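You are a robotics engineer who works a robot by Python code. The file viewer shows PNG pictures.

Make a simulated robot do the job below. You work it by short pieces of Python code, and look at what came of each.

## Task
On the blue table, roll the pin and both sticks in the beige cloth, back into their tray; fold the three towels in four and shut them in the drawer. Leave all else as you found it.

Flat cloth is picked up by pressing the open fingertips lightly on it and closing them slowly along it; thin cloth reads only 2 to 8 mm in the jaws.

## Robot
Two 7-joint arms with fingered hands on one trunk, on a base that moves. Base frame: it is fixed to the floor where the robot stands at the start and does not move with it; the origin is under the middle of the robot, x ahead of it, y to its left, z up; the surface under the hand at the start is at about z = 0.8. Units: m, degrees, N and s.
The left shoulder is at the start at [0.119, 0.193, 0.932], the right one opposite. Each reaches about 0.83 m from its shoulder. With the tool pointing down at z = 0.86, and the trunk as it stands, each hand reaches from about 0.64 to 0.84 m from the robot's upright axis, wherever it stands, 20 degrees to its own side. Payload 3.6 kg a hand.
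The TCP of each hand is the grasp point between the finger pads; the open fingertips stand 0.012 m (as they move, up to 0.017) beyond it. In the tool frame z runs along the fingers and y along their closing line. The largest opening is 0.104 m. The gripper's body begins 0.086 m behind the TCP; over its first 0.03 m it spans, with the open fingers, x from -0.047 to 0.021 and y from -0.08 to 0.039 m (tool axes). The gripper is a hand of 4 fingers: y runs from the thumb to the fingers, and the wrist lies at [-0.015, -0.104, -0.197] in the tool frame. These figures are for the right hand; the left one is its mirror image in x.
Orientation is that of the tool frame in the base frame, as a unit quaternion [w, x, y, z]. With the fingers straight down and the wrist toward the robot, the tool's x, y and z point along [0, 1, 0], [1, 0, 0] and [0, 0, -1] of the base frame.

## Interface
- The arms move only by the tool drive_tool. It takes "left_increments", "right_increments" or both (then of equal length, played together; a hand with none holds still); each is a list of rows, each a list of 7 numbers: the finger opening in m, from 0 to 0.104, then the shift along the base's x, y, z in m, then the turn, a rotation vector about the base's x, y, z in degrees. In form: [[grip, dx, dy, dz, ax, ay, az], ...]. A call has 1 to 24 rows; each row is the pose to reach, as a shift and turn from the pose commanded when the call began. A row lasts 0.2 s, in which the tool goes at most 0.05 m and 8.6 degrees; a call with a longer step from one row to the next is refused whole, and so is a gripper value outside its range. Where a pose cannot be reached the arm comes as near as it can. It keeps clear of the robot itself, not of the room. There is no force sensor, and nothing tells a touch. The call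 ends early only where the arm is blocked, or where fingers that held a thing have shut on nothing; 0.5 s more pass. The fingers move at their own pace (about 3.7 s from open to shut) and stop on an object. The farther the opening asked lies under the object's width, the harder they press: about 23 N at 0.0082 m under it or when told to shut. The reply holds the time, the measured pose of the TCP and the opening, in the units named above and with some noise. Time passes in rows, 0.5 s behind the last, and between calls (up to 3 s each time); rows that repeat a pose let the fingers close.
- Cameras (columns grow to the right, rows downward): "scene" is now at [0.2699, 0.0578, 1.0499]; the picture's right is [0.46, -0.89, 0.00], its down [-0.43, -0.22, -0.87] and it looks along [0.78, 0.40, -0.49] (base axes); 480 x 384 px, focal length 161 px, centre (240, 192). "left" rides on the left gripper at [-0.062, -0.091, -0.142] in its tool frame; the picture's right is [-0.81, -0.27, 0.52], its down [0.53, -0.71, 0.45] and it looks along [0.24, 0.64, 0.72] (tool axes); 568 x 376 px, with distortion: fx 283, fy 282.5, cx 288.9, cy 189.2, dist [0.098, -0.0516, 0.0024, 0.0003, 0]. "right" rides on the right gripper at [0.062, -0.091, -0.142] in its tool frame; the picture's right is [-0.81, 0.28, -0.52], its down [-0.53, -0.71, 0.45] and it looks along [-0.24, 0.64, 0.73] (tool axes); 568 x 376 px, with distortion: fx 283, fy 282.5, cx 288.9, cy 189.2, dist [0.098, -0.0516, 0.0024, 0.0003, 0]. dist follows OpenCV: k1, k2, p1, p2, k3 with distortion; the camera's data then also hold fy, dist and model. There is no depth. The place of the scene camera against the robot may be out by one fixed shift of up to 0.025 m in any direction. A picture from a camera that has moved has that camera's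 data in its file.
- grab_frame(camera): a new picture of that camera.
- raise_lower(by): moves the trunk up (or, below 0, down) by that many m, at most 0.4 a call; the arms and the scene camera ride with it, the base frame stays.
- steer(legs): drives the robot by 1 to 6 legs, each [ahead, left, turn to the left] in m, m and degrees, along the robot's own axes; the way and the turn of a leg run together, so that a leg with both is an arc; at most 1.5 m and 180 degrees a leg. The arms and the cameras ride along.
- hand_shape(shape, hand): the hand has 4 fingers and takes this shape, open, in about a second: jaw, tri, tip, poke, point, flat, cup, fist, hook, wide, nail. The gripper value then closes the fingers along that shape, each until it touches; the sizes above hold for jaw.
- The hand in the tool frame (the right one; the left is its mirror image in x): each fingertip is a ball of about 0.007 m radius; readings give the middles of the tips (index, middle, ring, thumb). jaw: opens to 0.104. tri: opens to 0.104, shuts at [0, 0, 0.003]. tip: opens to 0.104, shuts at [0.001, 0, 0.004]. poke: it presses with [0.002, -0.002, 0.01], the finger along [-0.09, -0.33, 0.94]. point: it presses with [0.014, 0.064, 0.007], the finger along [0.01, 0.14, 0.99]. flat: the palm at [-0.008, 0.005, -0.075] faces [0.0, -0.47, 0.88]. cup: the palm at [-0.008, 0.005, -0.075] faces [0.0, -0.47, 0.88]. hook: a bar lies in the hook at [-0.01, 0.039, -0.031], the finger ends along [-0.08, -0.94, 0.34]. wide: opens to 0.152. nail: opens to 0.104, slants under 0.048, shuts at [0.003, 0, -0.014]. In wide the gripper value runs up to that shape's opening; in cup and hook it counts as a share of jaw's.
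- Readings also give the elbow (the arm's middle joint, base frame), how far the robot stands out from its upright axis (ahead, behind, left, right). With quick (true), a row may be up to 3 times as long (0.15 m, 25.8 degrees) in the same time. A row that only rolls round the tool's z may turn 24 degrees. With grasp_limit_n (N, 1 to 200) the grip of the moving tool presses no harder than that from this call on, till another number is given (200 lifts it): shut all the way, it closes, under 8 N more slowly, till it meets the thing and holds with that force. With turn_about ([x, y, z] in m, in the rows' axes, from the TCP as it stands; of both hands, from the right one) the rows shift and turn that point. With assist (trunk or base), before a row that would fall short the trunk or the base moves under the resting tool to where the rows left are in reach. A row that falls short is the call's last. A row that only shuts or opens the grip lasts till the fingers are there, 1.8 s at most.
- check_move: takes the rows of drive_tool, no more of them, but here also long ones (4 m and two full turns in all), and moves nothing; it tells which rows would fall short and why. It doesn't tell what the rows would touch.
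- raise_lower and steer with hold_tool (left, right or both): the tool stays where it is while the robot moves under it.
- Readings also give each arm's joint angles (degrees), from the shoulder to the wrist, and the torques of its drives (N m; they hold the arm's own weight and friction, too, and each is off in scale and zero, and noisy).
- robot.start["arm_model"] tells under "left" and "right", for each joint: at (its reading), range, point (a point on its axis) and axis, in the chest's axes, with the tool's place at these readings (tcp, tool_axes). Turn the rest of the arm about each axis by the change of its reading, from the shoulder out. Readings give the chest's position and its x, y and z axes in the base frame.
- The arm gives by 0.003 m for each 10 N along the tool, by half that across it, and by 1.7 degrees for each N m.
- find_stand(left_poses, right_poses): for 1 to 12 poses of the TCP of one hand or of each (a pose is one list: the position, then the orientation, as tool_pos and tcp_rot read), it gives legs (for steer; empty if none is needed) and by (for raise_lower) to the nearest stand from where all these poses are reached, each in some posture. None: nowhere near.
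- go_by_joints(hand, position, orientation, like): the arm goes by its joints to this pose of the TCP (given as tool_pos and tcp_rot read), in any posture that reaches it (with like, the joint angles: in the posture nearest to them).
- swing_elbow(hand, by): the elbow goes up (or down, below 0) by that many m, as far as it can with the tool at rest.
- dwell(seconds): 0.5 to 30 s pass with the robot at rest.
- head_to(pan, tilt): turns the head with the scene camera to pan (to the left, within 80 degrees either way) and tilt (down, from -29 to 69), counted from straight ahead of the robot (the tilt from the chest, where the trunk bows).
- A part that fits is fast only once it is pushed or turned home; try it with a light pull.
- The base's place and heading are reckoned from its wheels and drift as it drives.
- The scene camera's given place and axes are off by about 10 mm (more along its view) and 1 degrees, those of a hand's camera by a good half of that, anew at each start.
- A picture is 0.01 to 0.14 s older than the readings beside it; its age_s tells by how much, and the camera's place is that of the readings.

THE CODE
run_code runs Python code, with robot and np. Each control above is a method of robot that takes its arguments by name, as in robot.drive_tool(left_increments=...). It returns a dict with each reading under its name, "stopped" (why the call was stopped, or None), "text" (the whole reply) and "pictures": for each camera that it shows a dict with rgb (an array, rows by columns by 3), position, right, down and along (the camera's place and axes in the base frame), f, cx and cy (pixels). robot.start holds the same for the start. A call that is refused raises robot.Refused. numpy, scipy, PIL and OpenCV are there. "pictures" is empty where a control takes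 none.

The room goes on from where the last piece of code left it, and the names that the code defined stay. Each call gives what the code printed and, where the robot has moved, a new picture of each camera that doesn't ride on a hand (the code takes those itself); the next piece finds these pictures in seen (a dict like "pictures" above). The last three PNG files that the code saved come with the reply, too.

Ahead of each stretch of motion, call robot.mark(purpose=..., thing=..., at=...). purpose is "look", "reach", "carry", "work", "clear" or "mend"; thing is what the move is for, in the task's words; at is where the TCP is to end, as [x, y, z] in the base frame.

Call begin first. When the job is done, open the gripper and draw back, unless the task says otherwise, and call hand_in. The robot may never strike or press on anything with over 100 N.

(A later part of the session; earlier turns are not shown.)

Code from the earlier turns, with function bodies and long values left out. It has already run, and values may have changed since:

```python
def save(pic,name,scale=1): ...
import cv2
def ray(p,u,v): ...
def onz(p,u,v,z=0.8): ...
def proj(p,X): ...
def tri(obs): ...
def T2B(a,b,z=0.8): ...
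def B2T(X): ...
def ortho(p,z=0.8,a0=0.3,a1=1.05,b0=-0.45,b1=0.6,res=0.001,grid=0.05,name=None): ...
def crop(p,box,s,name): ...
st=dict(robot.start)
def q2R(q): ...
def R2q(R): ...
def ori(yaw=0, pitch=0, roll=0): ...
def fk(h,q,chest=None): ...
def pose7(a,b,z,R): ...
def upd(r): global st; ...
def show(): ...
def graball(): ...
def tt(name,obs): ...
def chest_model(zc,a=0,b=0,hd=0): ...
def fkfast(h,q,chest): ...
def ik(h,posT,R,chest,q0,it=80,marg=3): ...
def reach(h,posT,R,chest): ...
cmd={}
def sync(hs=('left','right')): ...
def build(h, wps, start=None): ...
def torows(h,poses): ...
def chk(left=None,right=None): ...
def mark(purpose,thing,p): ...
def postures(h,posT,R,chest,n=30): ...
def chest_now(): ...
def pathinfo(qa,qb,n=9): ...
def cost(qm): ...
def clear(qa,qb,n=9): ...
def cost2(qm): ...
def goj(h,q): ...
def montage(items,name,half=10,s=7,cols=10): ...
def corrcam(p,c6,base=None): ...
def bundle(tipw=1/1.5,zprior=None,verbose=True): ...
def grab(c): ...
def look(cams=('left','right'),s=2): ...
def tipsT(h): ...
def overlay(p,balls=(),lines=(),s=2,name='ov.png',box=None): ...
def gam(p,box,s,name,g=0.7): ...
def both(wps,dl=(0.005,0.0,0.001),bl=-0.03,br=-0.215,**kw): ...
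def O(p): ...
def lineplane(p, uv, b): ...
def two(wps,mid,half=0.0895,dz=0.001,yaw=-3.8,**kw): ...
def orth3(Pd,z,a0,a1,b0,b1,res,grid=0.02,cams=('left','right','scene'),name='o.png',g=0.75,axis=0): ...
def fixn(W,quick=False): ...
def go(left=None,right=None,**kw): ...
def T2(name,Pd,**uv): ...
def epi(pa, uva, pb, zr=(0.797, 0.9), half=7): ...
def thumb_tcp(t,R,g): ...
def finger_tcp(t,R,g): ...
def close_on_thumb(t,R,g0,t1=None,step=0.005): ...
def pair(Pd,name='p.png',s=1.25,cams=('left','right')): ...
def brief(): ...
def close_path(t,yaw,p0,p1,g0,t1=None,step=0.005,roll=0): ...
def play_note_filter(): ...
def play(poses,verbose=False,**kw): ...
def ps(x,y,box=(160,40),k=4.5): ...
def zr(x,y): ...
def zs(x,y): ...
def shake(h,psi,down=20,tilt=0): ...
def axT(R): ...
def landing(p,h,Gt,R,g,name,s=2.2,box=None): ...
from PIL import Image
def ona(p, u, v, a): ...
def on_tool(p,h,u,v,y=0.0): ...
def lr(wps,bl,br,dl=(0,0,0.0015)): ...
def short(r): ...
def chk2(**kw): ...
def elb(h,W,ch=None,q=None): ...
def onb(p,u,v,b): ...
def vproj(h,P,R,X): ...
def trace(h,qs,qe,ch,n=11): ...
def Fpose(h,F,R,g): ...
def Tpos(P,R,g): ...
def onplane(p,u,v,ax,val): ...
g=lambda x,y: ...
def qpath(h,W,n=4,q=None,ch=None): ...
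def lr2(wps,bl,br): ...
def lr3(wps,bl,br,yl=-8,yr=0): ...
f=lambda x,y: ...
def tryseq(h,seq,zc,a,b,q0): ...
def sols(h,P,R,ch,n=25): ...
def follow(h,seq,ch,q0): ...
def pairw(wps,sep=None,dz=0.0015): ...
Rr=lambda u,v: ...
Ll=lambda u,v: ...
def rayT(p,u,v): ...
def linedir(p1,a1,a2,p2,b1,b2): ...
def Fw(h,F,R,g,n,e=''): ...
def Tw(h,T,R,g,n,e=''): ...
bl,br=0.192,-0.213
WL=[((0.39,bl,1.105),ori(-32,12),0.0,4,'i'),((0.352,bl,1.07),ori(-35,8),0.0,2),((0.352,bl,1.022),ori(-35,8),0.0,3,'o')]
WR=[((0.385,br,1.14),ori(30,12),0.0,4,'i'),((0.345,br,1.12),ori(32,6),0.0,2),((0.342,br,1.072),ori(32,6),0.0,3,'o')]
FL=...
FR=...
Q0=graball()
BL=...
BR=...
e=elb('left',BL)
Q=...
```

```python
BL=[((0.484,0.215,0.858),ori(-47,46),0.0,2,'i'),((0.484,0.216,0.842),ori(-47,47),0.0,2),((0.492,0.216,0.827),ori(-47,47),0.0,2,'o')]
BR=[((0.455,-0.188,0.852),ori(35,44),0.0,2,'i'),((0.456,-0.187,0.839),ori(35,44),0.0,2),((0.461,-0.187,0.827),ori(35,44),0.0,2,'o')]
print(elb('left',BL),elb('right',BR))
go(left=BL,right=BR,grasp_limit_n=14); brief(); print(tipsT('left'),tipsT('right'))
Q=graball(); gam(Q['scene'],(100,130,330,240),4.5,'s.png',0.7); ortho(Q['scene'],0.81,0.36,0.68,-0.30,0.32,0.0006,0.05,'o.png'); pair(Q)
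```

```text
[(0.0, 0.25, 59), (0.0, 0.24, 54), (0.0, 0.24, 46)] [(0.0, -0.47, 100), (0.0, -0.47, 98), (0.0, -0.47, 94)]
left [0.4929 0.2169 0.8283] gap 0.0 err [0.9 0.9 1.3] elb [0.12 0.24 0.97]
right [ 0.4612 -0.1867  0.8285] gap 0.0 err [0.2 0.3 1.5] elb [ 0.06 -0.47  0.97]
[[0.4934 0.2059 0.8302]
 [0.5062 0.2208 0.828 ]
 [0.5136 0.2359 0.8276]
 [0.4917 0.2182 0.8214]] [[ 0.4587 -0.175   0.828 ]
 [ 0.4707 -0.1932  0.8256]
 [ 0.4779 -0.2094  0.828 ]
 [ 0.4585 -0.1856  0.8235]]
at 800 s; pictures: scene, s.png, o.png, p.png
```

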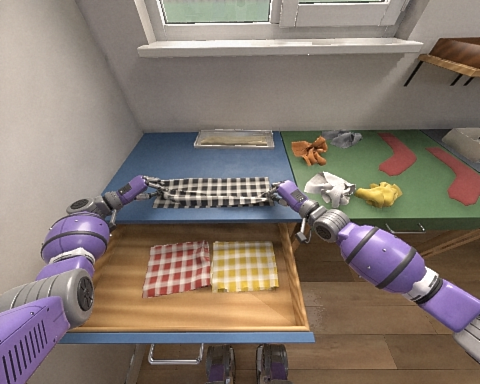

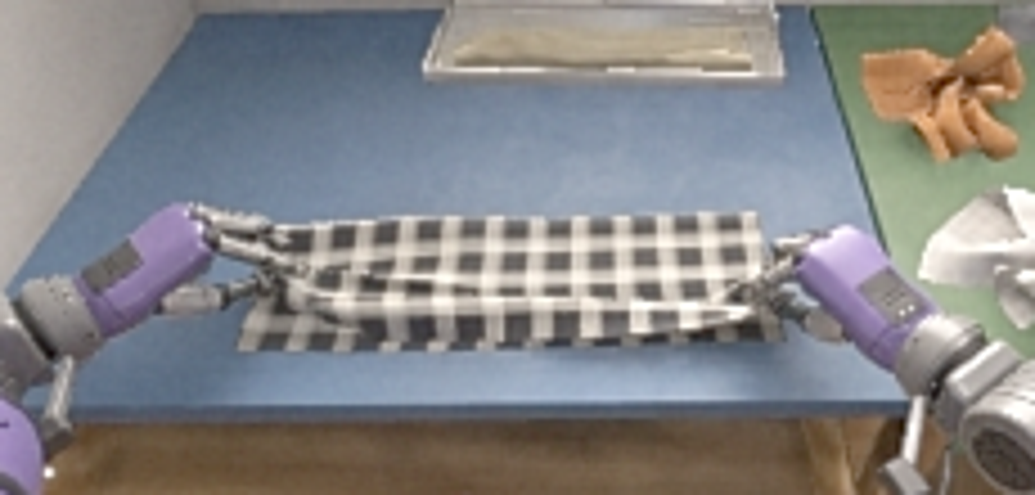

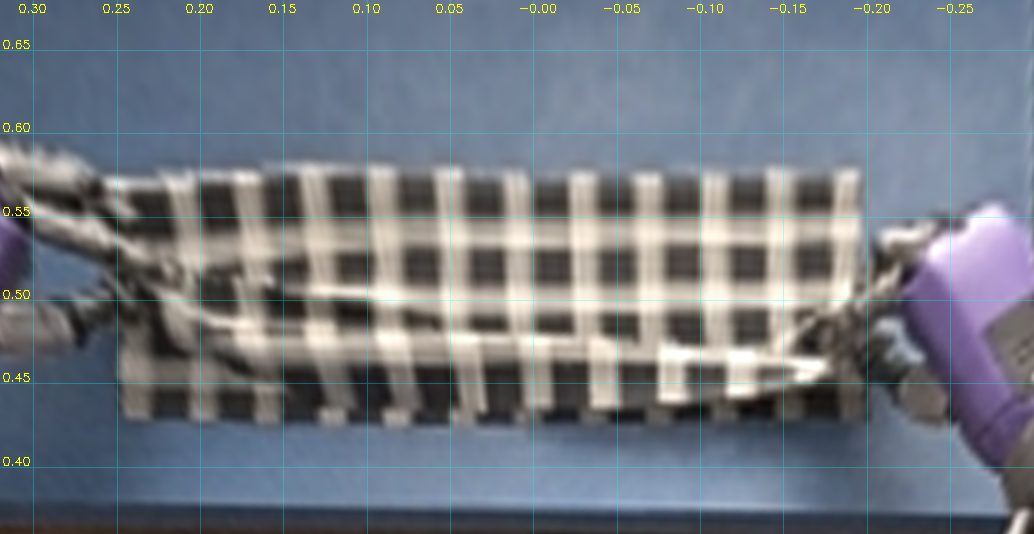

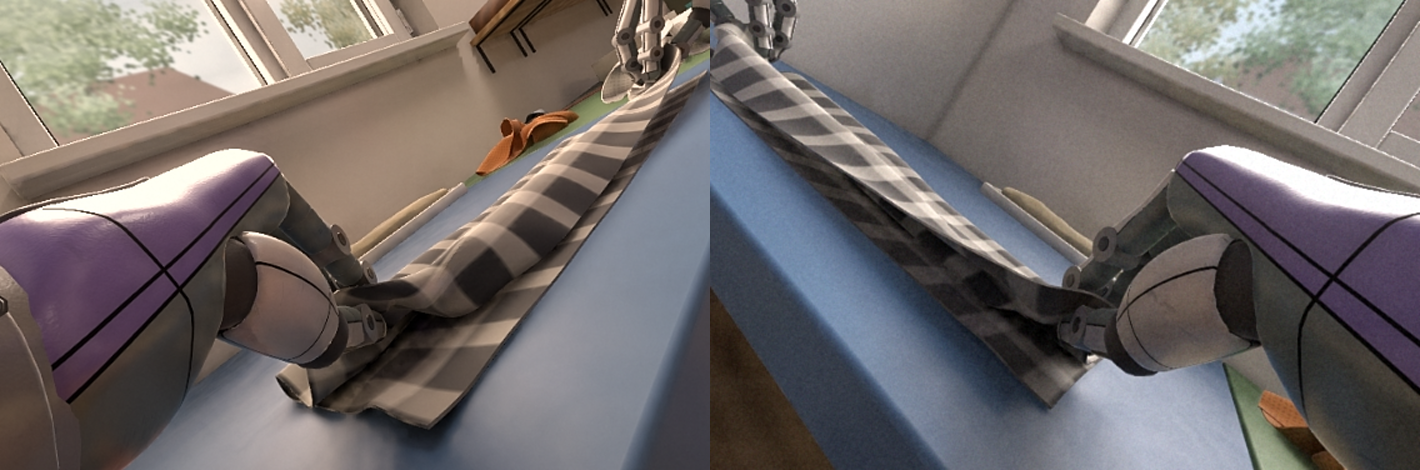

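```python
pl,pr=cmd['left'][0].copy(),cmd['right'][0].copy()
dl,dr=np.array([-0.72,0.69,0]),np.array([-0.75,-0.66,0])
WL=[(pl+0.006*dl+[0,0,0.001],None,0.022,4),(pl+0.03*dl+[0,0,0.002],None,0.026,3),(pl+0.062*dl+[0,0,0.012],None,0.026,2),(pl+0.07*dl+[0,0,0.06],ori(-52,40),0.04,2,'o')]
WR=[(pr+0.004*dr+[0,0,0.001],None,0.022,4),(pr+0.025*dr+[0,0,0.002],None,0.026,3),(pr+0.052*dr+[0,0,0.012],None,0.026,2),(pr+0.055*dr+[0,0,0.06],ori(42,37),0.04,2,'o')]
print(elb('left',WL),elb('right',WR))
mark('clear','black checked towel',WL[-1][0])
go(left=WL,right=WR); brief()
Q=graball(); gam(Q['scene'],(100,130,330,240),4.5,'s.png',0.7); ortho(Q['scene'],0.805,0.36,0.68,-0.30,0.32,0.0006,0.05,'o.png'); pair(Q)
```

```text
[(0.0, 0.24, 47), (0.0, 0.25, 48), (0.0, 0.26, 53), (0.0, 0.29, 63)] [(0.0, -0.47, 95), (0.0, -0.48, 98), (0.0, -0.5, 103), (0.0, -0.54, 110)]
left [0.4423 0.2662 0.8878] gap 0.0387 err [0.7 1.9 0.8] elb [0.08 0.29 0.98]
right [ 0.4197 -0.2234  0.8885] gap 0.039 err [-0.  -0.1  1.5] elb [ 0.06 -0.54  1.05]
at 803 s; pictures: scene, s.png, o.png, p.png
```

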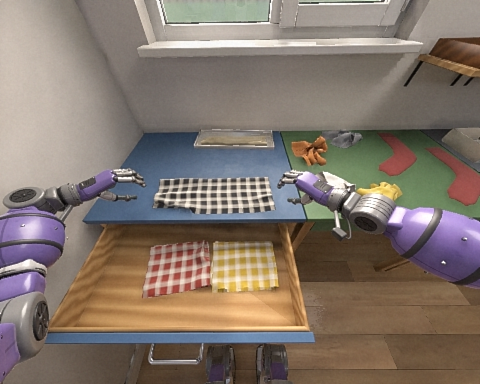

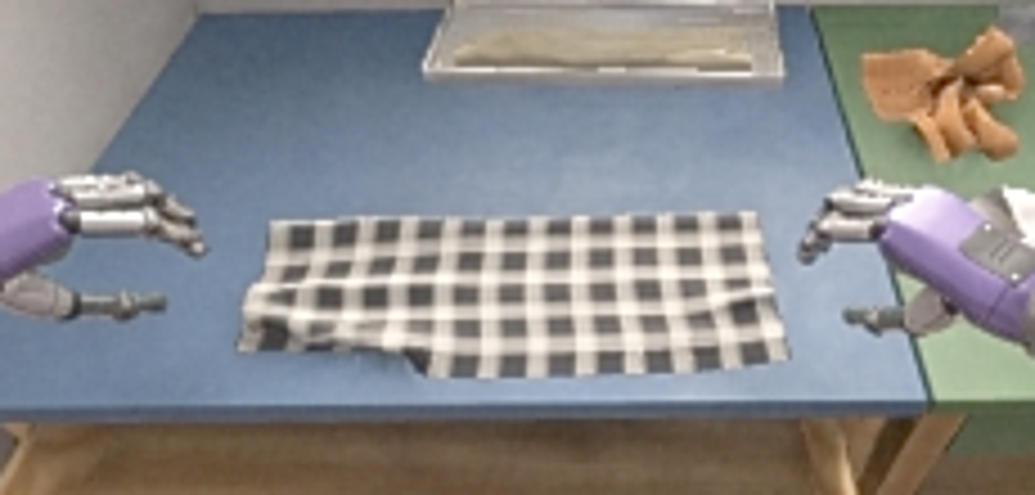

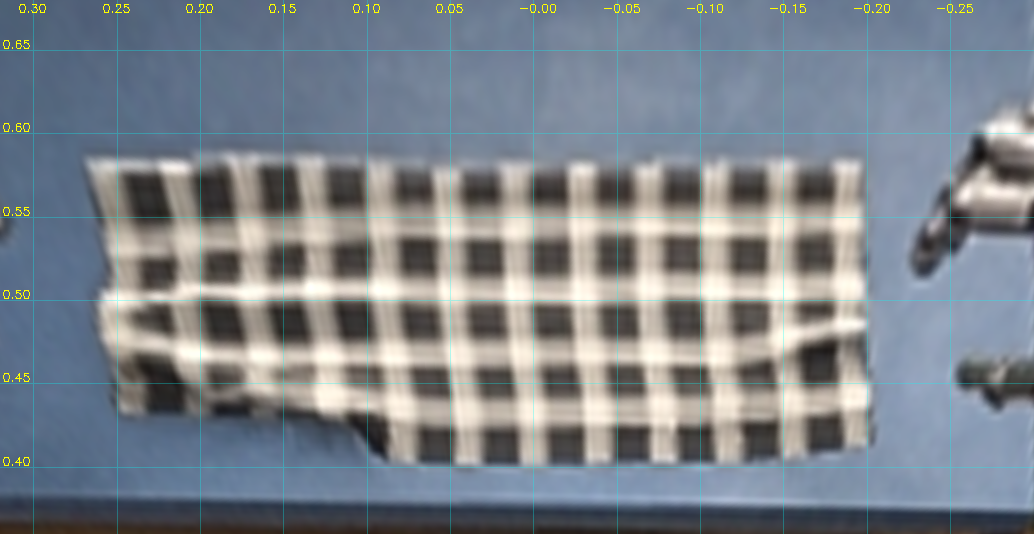

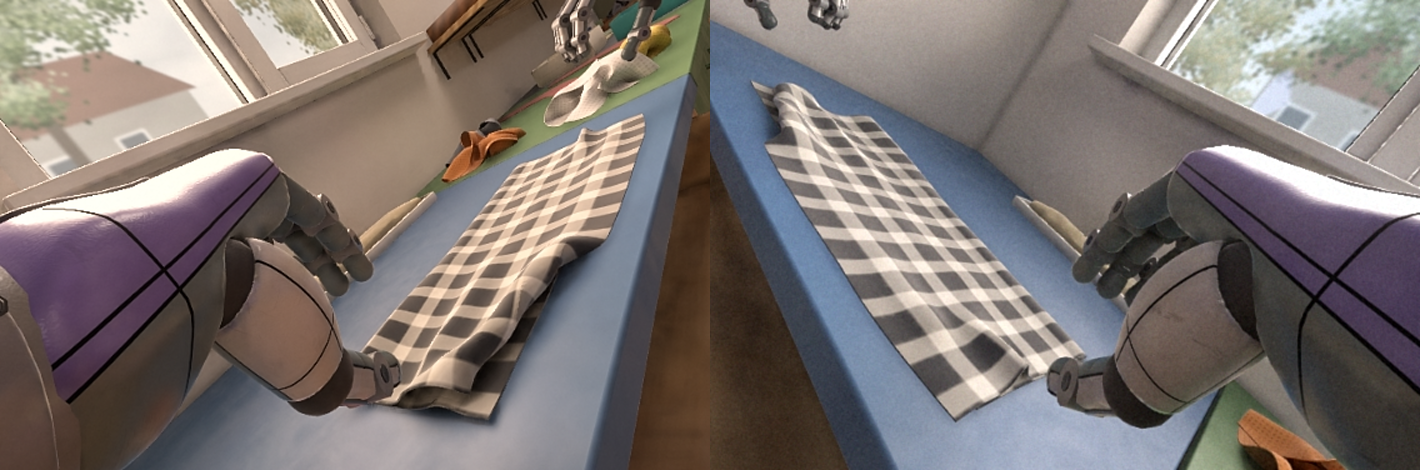

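```python
gam(Q['left'],(270,150,510,350),4.5,'l.png',0.7); gam(Q['right'],(10,50,130,170),7,'r.png',0.7); gam(Q['scene'],(145,170,215,220),14,'s.png',0.7)
```

```text
at 803 s; pictures: l.png, r.png, s.png
```

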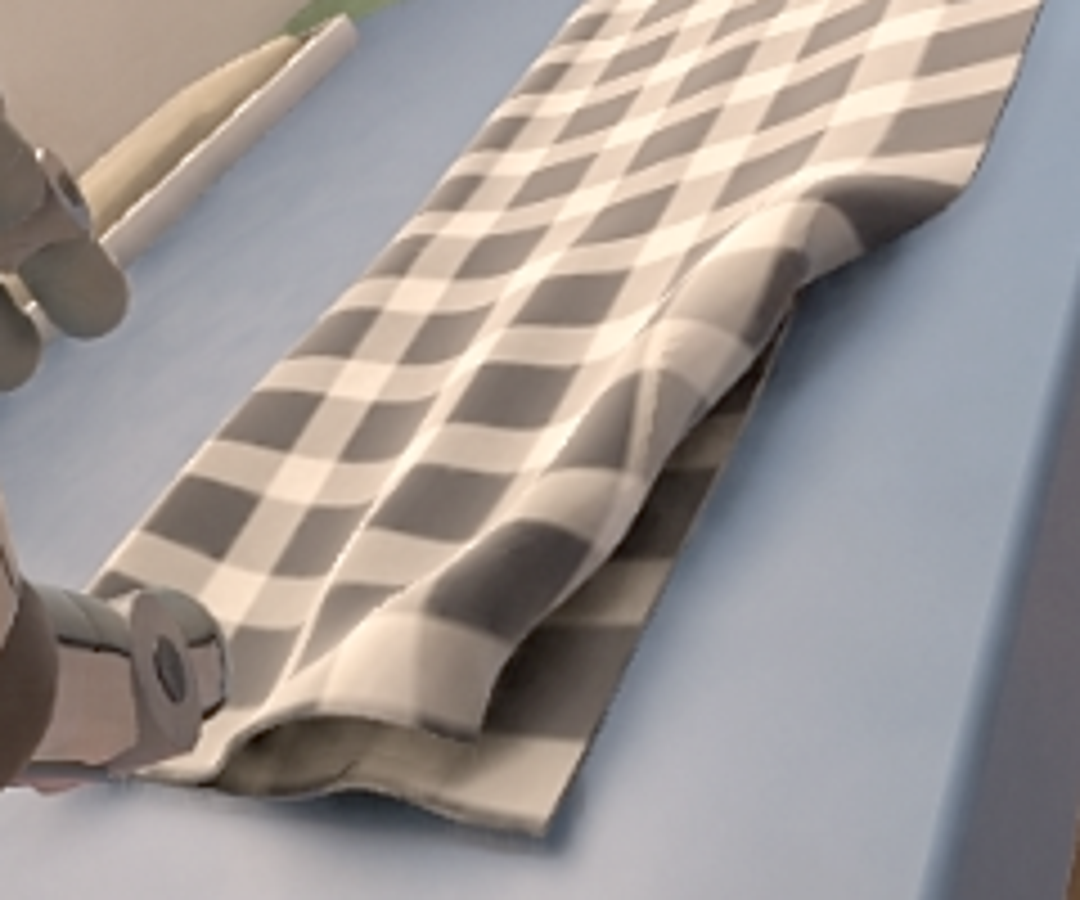

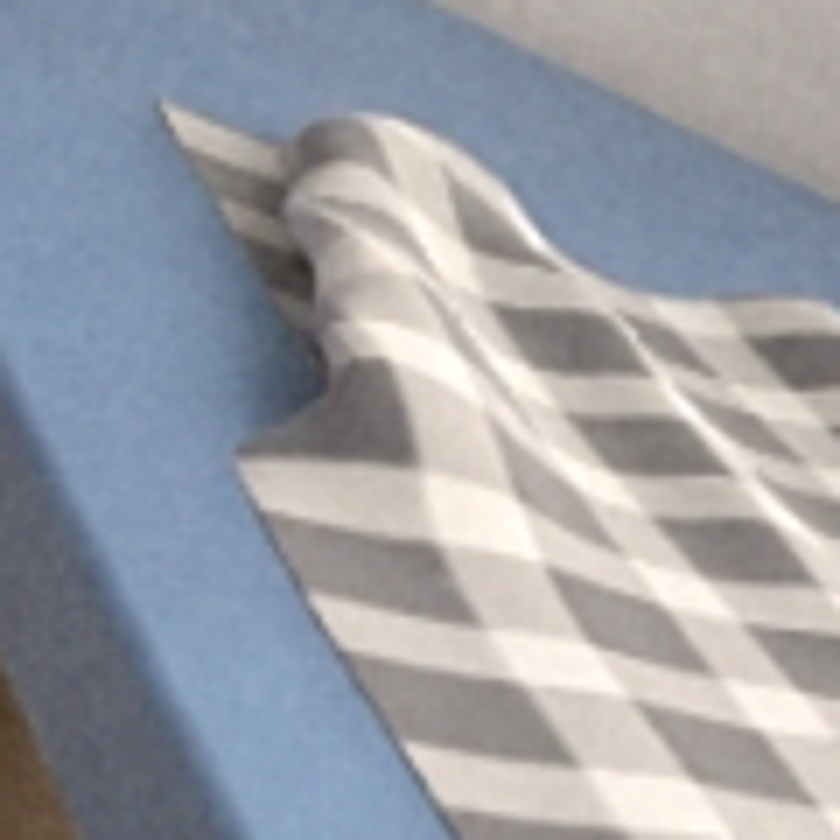

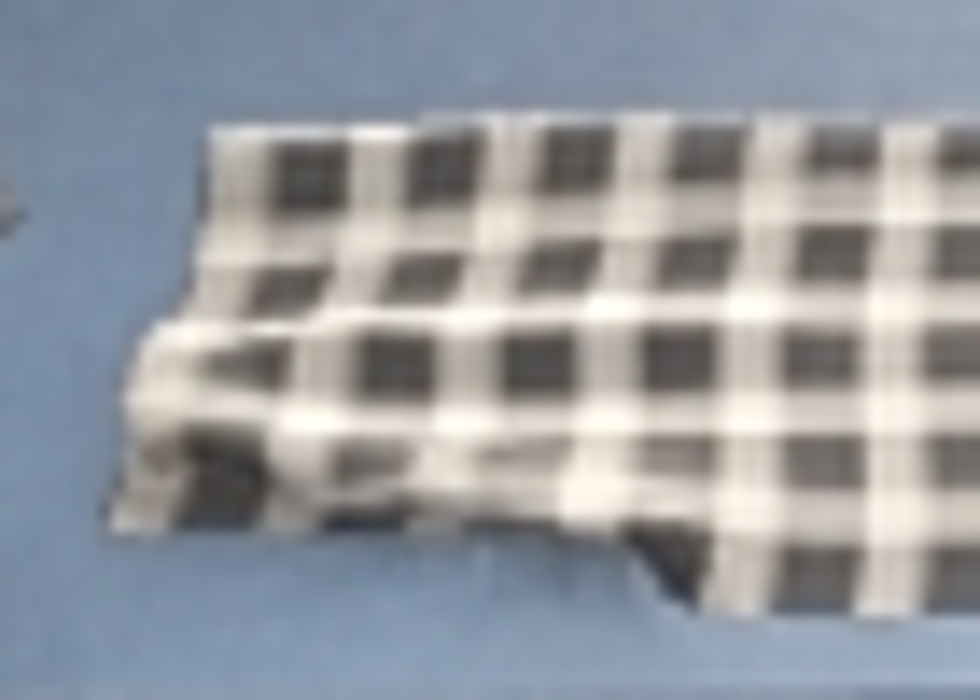

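```python
OL,OR=ori(-35,0),ori(35,0)
AL=[((0.50,0.21,0.885),ori(-42,18),0.04,3,'i'),((0.535,0.165,0.85),OL,0.04,3),((0.535,0.165,0.8115),OL,0.04,4,'o')]
AR=[((0.49,-0.17,0.885),ori(38,17),0.04,3,'i'),((0.535,-0.12,0.85),OR,0.04,3),((0.535,-0.12,0.811),OR,0.04,4,'o')]
SL=[((0.42,0.165,0.8115),OL,0.04,10,'io')]
SR=[((0.42,-0.12,0.811),OR,0.04,10,'io')]
print(elb('left',AL+SL),elb('right',AR+SR),chk2(left=AL+SL,right=AR+SR))
for h,W in (('left',AL+SL),('right',AR+SR)):
    q=np.array(st[h+'_joint angles'])
    for w in W:
        q,e,el=ik(h,w[0],w[1],chest_now(),q); print(h,np.round(el,2),np.round(q))
```

```text
[(0.0, 0.28, 77), (0.0, 0.24, 68), (0.0, 0.23, 63), (0.0, 0.29, 97)] [(0.0, -0.46, 99), (0.0, -0.37, 73), (0.0, -0.36, 68), (0.0, -0.42, 100)] every row is in reach
left [0.11 0.28 0.99] [ 50.  34.  -1.  78.  74. -68. -52.]
left [0.17 0.24 1.01] [ 63.  28. -18.  69.  52. -70. -32.]
left [0.17 0.23 1.  ] [ 62.  26. -18.  64.  52. -65. -36.]
left [0.06 0.29 0.97] [ 38.  37. -11.  97.  53. -68. -23.]
right [ 0.15 -0.46  1.03] [ 64.  40. -51. 100.  46. -43.  10.]
right [ 0.23 -0.37  1.04] [ 77.  21. -57.  74.  47. -58.   8.]
right [ 0.22 -0.36  1.03] [ 75.  19. -58.  68.  47. -53.   6.]
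right [ 0.16 -0.42  1.  ] [ 63.  31. -60. 101.  34. -61.  24.]
at 803 s; pictures: scene
```

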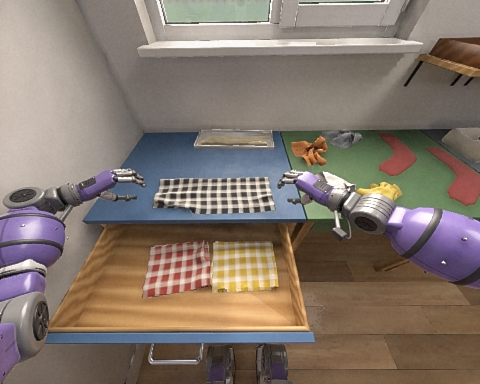

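```python
mark('mend','black checked towel',(0.42,0.165,0.8115))
go(left=AL,right=AR); brief(); print(tipsT('left')[:,2],tipsT('right')[:,2])
go(left=SL,right=SR); brief()
Q=graball(); gam(Q['scene'],(100,150,330,260),4.5,'s.png',0.7); ortho(Q['scene'],0.805,0.26,0.58,-0.30,0.32,0.0006,0.05,'o.png'); pair(Q)
```

```text
left [0.5363 0.1665 0.8146] gap 0.039 err [1.3 1.5 3.1] elb [0.17 0.23 1.  ]
right [ 0.5348 -0.12    0.8124] gap 0.0394 err [-0.2  0.   1.4] elb [ 0.22 -0.36  1.03]
[0.8108 0.8108 0.8136 0.8114] [0.8081 0.8084 0.8126 0.8087]
left [0.421  0.1657 0.8144] gap 0.0406 err [1.  0.7 2.9] elb [0.06 0.28 0.97]
right [ 0.4197 -0.1202  0.8126] gap 0.0394 err [-0.3 -0.2  1.6] elb [ 0.16 -0.42  1.  ]
at 808 s; pictures: scene, s.png, o.png, p.png
```

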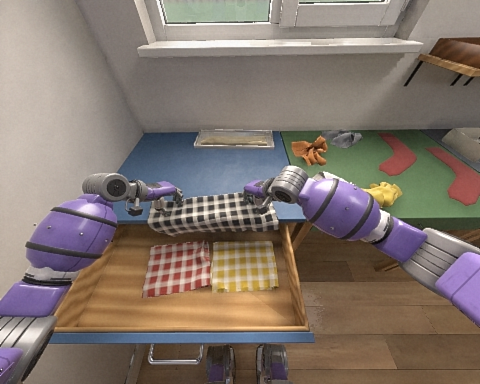

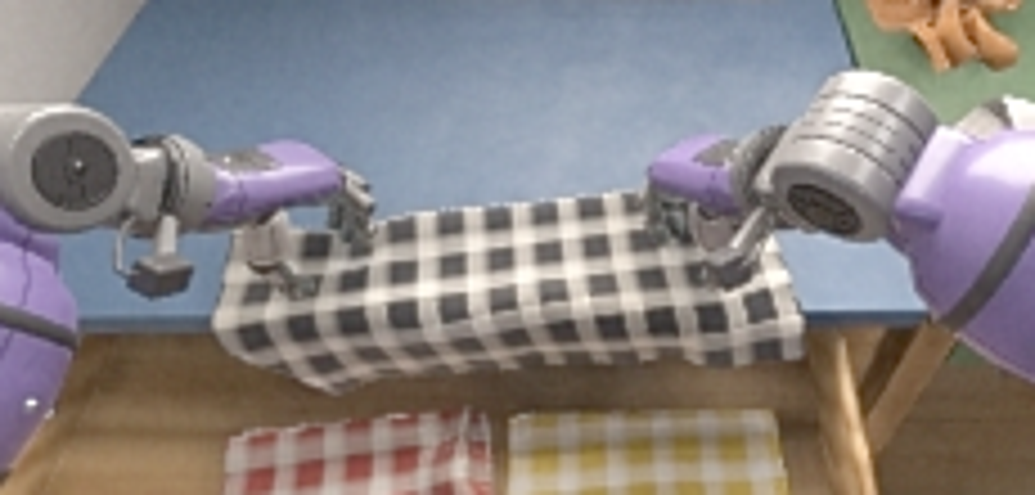

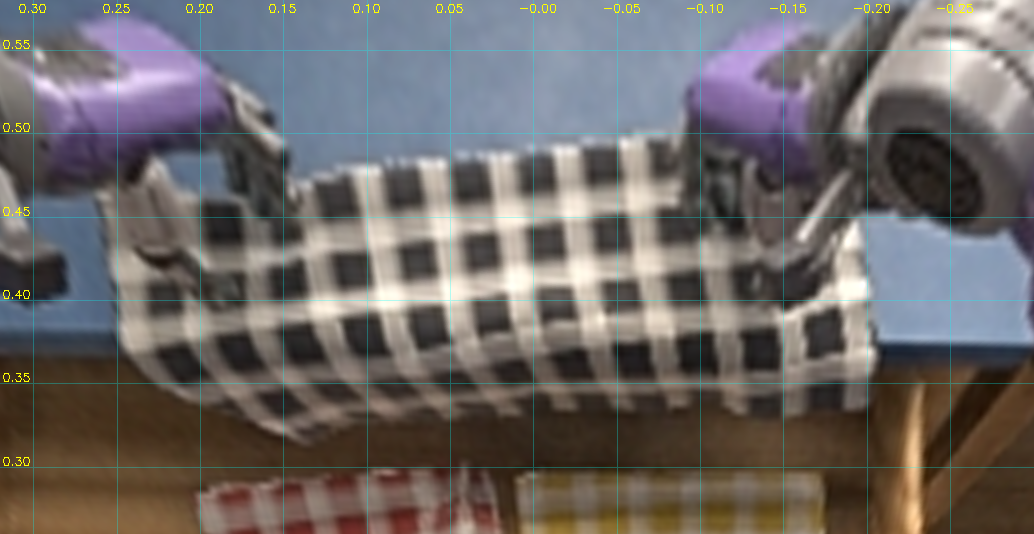

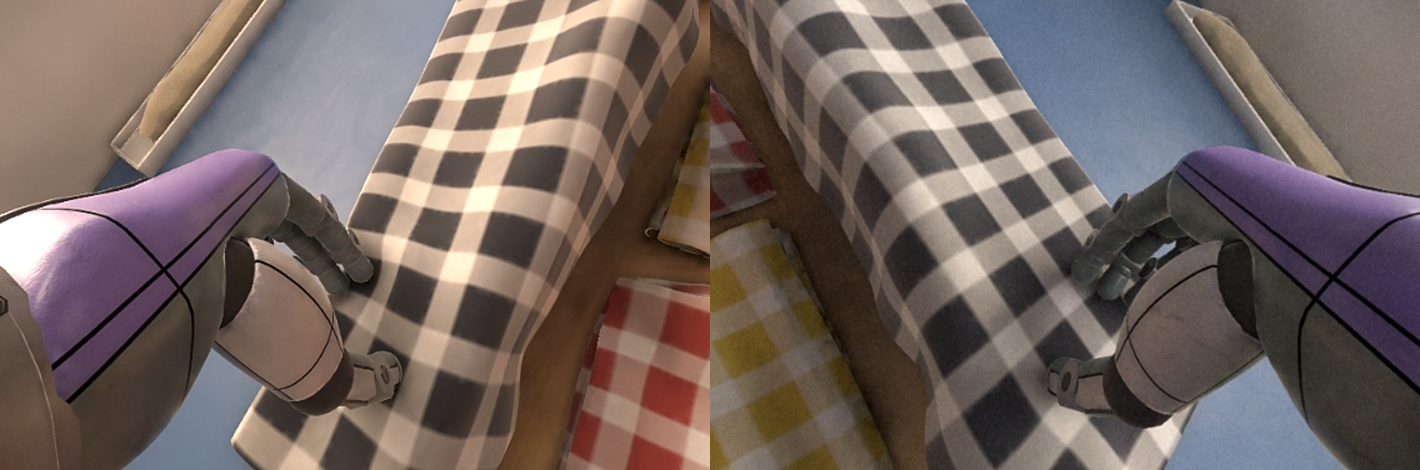

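```python
ims=[np.asarray(grab('scene')['rgb']).astype(float) for i in range(6)]
S=dict(Q['scene']); S['rgb']=np.mean(ims,0).astype(np.uint8)
gam(S,(140,195,220,245),13,'s.png',0.6)
bb=np.arange(0.30,-0.26,-0.0005); zz=np.arange(0.84,0.64,-0.0005)
Z,Bb=np.meshgrid(zz,bb,indexing='ij')
uv=proj(S,T2B(0.368+0*Z,Bb,Z)).astype(np.float32)
im=cv2.remap(np.asarray(S['rgb']).astype(np.uint8),uv[...,0],uv[...,1],cv2.INTER_CUBIC)
im=(255*(im/255.)**0.6).astype(np.uint8)
for z in np.arange(0.66,0.84,0.02):
    y=int((0.84-z)/0.0005); cv2.line(im,(0,y),(30,y),(255,255,0),1); cv2.putText(im,'%.2f'%z,(2,y-2),0,0.4,(255,255,0),1)
Image.fromarray(im).save('o.png')
gam(Q['right'],(0,0,200,376),2.5,'r.png',0.6)
```

```text
at 810 s; pictures: s.png, o.png, r.png
```

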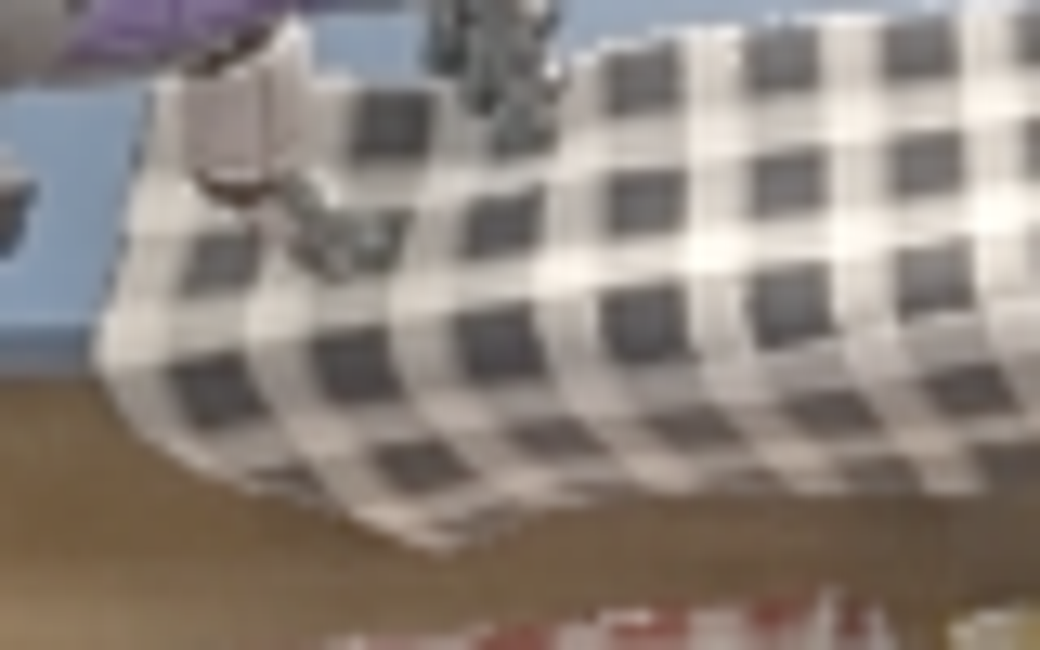

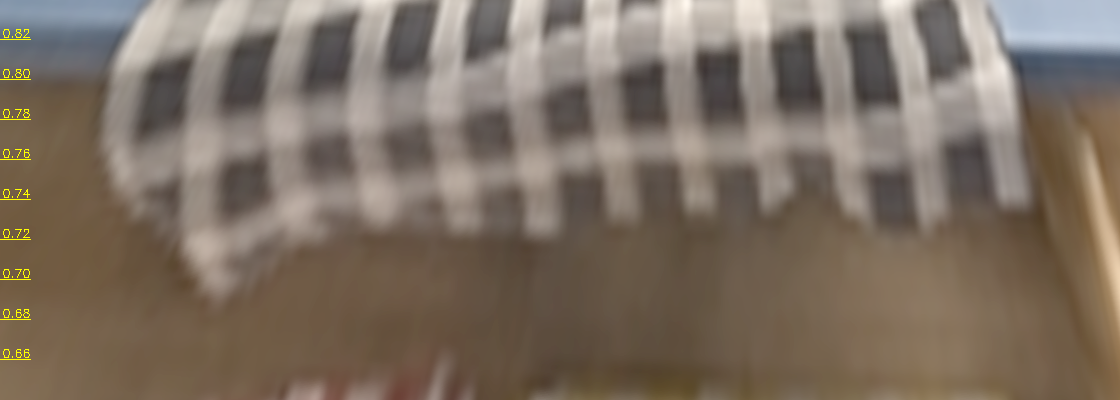

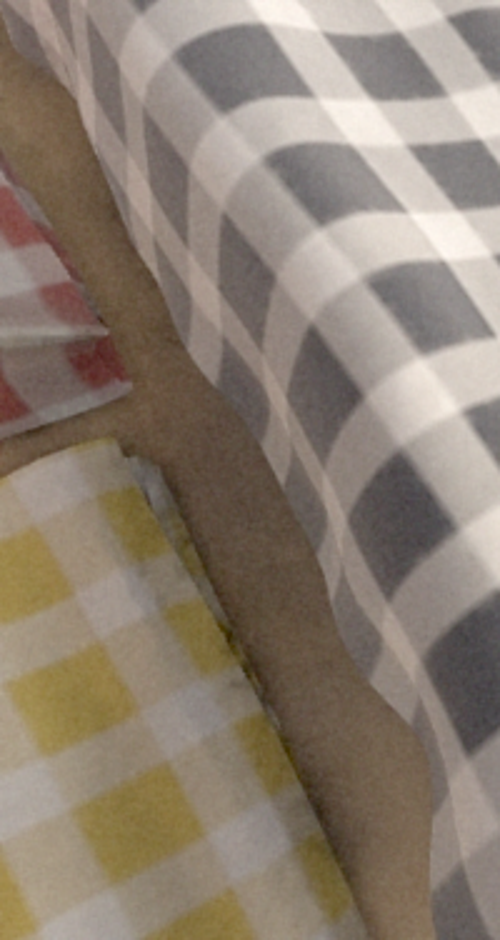

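```python
SL=[((0.42,0.165,0.8115),OL,0.04,1),((0.485,0.165,0.8115),OL,0.04,7,'io')]
SR=[((0.42,-0.12,0.8095),OR,0.04,1),((0.454,-0.12,0.8095),OR,0.04,7,'io')]
mark('mend','black checked towel',(0.485,0.165,0.8115))
go(left=SL,right=SR); brief()
Q=graball(); gam(Q['scene'],(100,150,330,260),4.5,'s.png',0.7); ortho(Q['scene'],0.805,0.26,0.58,-0.30,0.32,0.0006,0.05,'o.png'); pair(Q)
```

```text
left [0.4857 0.1661 0.8142] gap 0.0326 err [0.7 1.1 2.7] elb [0.12 0.26 0.98]
right [ 0.4535 -0.1197  0.8123] gap 0.0406 err [-0.5  0.3  2.8] elb [ 0.18 -0.4   1.01]
at 812 s; pictures: scene, s.png, o.png, p.png
```

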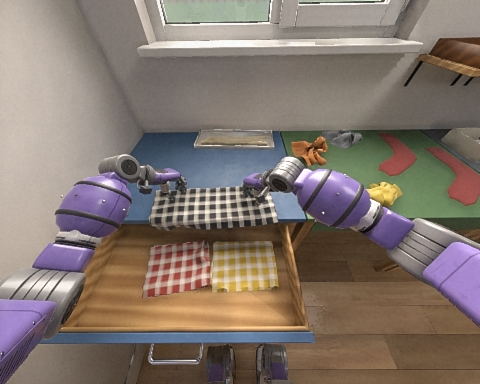

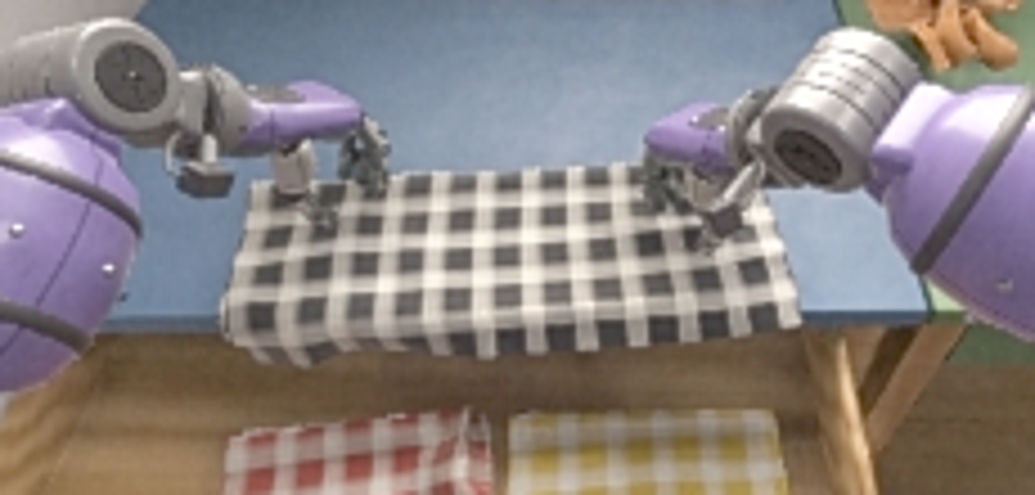

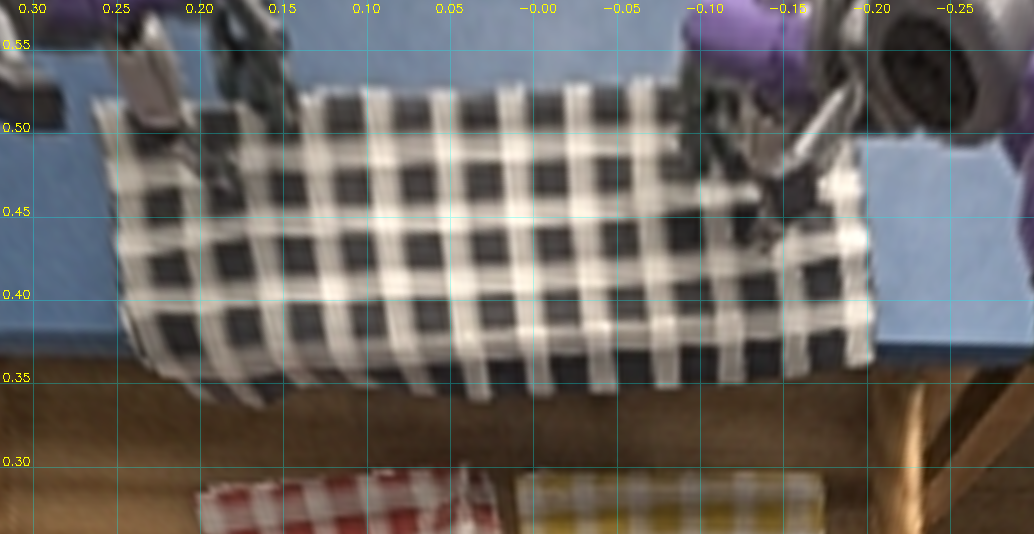

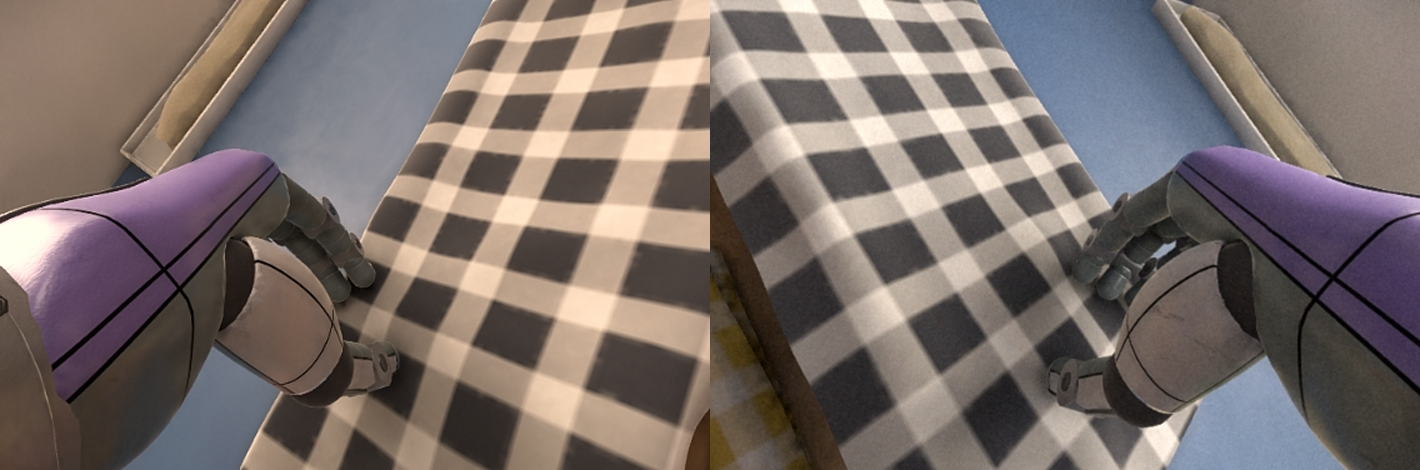

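```python
go(left=[((0.507,0.165,0.8115),OL,0.04,3,'io')])
Q=graball(); ortho(Q['scene'],0.805,0.26,0.58,-0.30,0.32,0.0006,0.05,'o0.png')
RL,RR=ori(-12,50),ori(14,50)
WL=[((0.50,0.168,0.845),OL,0.05,2,'i'),((0.40,0.195,0.875),ori(-22,28),0.05,4),Fw('left',(0.345,0.205,0.855),RL,0.05,4,'o')]
WR=[((0.45,-0.123,0.845),OR,0.05,2,'i'),((0.38,-0.155,0.875),ori(24,28),0.05,4),Fw('right',(0.345,-0.168,0.855),RR,0.05,4,'o')]
for h,W in (('left',WL),('right',WR)):
    q=np.array(st[h+'_joint angles'])
    for w in W:
        q,e,el=ik(h,w[0],w[1],chest_now(),q); print(h,np.round(el,2),np.round(q),round(e,4))
print(chk2(left=WL,right=WR))
```

```text
left [0.14 0.26 0.99] [ 56.  31. -15.  80.  52. -72. -29.] 0.0
left [-0.05  0.28  0.95] [ 13.  33.  11. 114.  61. -43. -27.] 0.0
left [-0.15  0.17  0.93] [ -5.  11.  24. 109. 114. -31. -95.] 0.0002
right [ 0.19 -0.41  1.02] [ 68.  30. -58.  98.  39. -64.  21.] 0.0
right [ 0.05 -0.48  0.98] [ 37.  43. -47. 127.  -6. -48.  50.] 0.0
right [-0.14 -0.37  0.93] [ -4.  18. -20. 118. -93. -13. 100.] 0.0001
every row is in reach
at 814 s; pictures: scene, o0.png
```

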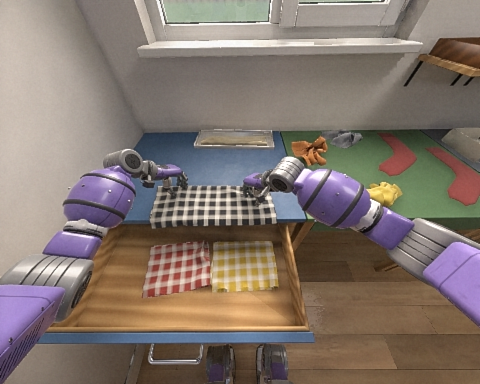

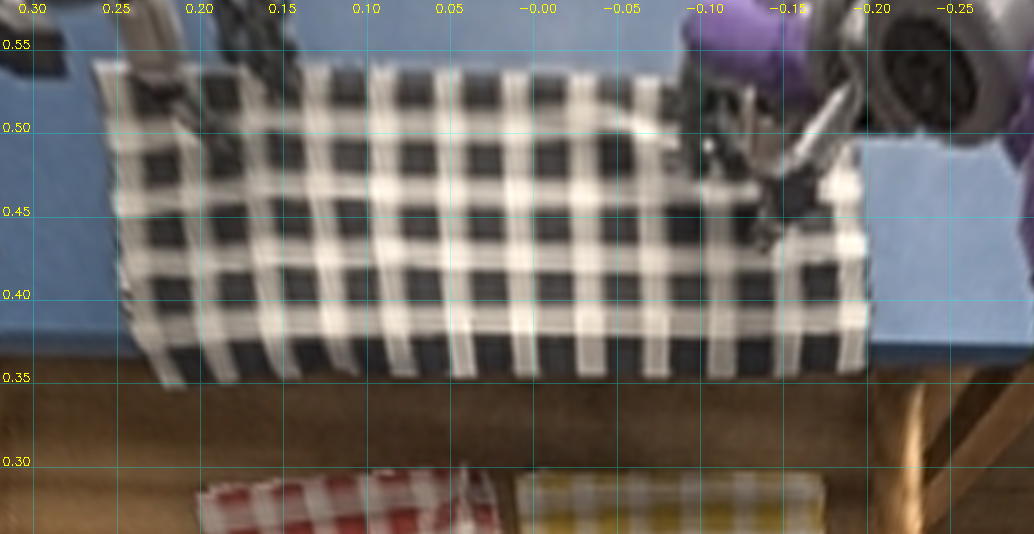

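```python
for yl,yr in ((0,0),(8,-8),(14,-14)):
    RL,RR=ori(yl,50),ori(yr,50)
    WL=[((0.50,0.168,0.845),OL,0.05,2,'i'),((0.41,0.19,0.875),ori(-17+yl/2,25),0.05,4),Fw('left',(0.345,0.205,0.855),RL,0.05,4,'o'),Fw('left',(0.381,0.205,0.8045),RL,0.04,4,'o')]
    WR=[((0.45,-0.123,0.845),OR,0.05,2,'i'),((0.385,-0.15,0.875),ori(17+yr/2,25),0.05,4),Fw('right',(0.345,-0.165,0.855),RR,0.05,4,'o'),Fw('right',(0.381,-0.165,0.8045),RR,0.04,4,'o')]
    for h,W in (('left',WL),('right',WR)):
        q=np.array(st[h+'_joint angles'])
        for w in W[1:]:
            q,e,el=ik(h,w[0],w[1],chest_now(),q); print(h,np.round(el,2),np.round(q),round(e,4))
    print(chk2(left=WL,right=WR))
```

```text
left [-0.04  0.27  0.95] [ 16.  32.   8. 116.  47. -46. -14.] 0.0
left [-0.17  0.23  0.97] [-13.  25.   6. 114.  49.  10. -24.] 0.0
left [-0.12  0.24  0.95] [ -2.  27.  -2. 100.  48.  16. -22.] 0.0001
right [ 0.07 -0.46  0.97] [ 40.  39. -50. 127.  -8. -59.  53.] 0.0003
right [-0.07 -0.41  0.93] [ 10.  28. -47. 116. -82. -53.  93.] 0.0001
right [-0.04 -0.39  0.92] [ 17.  25. -47. 102. -85. -50. 102.] 0.0001
every row is in reach
left [-0.04  0.26  0.94] [ 15.  30.   8. 117.  40. -47.  -8.] 0.0
left [-0.18  0.15  0.94] [-10.   8.  12. 117.  26.   4. -13.] 0.0
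left [-0.13  0.16  0.92] [ -1.  10.   8. 102.  26.   9. -13.] 0.0001
right [ 0.07 -0.45  0.96] [ 40.  37. -51. 127. -12. -64.  55.] 0.0
right [-0.05 -0.39  0.92] [ 15.  25. -55. 114. -81. -66.  91.] 0.0
right [-0.02 -0.38  0.91] [ 21.  22. -54. 100. -82. -63. 100.] 0.0001
every row is in reach
left [-0.04  0.26  0.94] [ 15.  29.   8. 119.  35. -48.  -4.] 0.0
left [-0.17  0.1   0.93] [ -8.  -2.  14. 118.  11.   2.  -6.] 0.0
left [-0.13  0.1   0.91] [  0.  -1.  13. 103.  11.   7.  -6.] 0.0
right [ 0.07 -0.44  0.96] [ 40.  35. -52. 127. -15. -67.  57.] 0.0
right [-0.04 -0.38  0.91] [ 19.  22. -59. 111. -81. -75.  90.] 0.0
right [-0.01 -0.36  0.91] [ 24.  19. -57.  97. -80. -72.  99.] 0.0001
every row is in reach
at 814 s; pictures: scene
```

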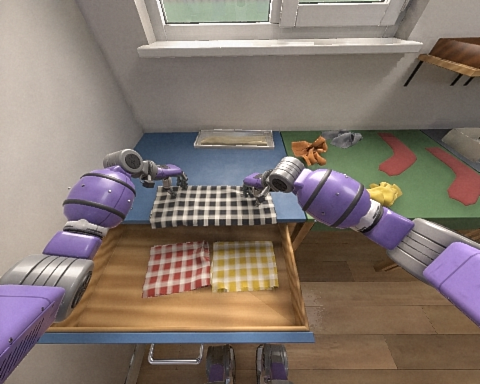

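```python
RL,RR=ori(0,50),ori(3,50)
WL=[((0.50,0.168,0.845),OL,0.05,2,'i'),((0.41,0.19,0.875),ori(-17,25),0.05,4),Fw('left',(0.345,0.205,0.85),RL,0.05,5,'o')]
WR=[((0.45,-0.123,0.845),OR,0.05,2,'i'),((0.385,-0.15,0.875),ori(19,25),0.05,4),Fw('right',(0.345,-0.165,0.85),RR,0.05,5,'o')]
mark('mend','black checked towel',Fpose('left',(0.381,0.205,0.8045),RL,0.04))
go(left=WL,right=WR); show()
Q=graball(); ortho(Q['scene'],0.805,0.26,0.58,-0.30,0.32,0.0006,0.05,'o.png'); gam(Q['left'],(200,130,500,376),3.2,'l.png',0.7); gam(Q['right'],(70,130,370,376),3.2,'r.png',0.7)
```

```text
left pos [0.322  0.2123 0.8292] ypr [ 0.1 50.  -0. ] gap 0.0502 elbow [-0.1695  0.2423  0.97  ] q [-12.4, 26.3, 4.9, 113.2, 53.6, 12.1, -28.2]
right pos [ 0.3215 -0.1721  0.8292] ypr [ 3.  50.2 -0.1] gap 0.0496 elbow [-0.0749 -0.4186  0.933 ] q [9.3, 29.6, -45.8, 116.0, -82.8, -48.7, 95.2]
robot [-0.0828 -0.0925] 0.6 chest [-0.0422 -0.0896  1.2189] bow 24.3 travel [-0.441, 0.095] out [0.44, 0.26, 0.41, 0.4] head [0.0, 50.0] t 816.2 stopped None
at 816 s; pictures: scene, o.png, l.png, r.png
```

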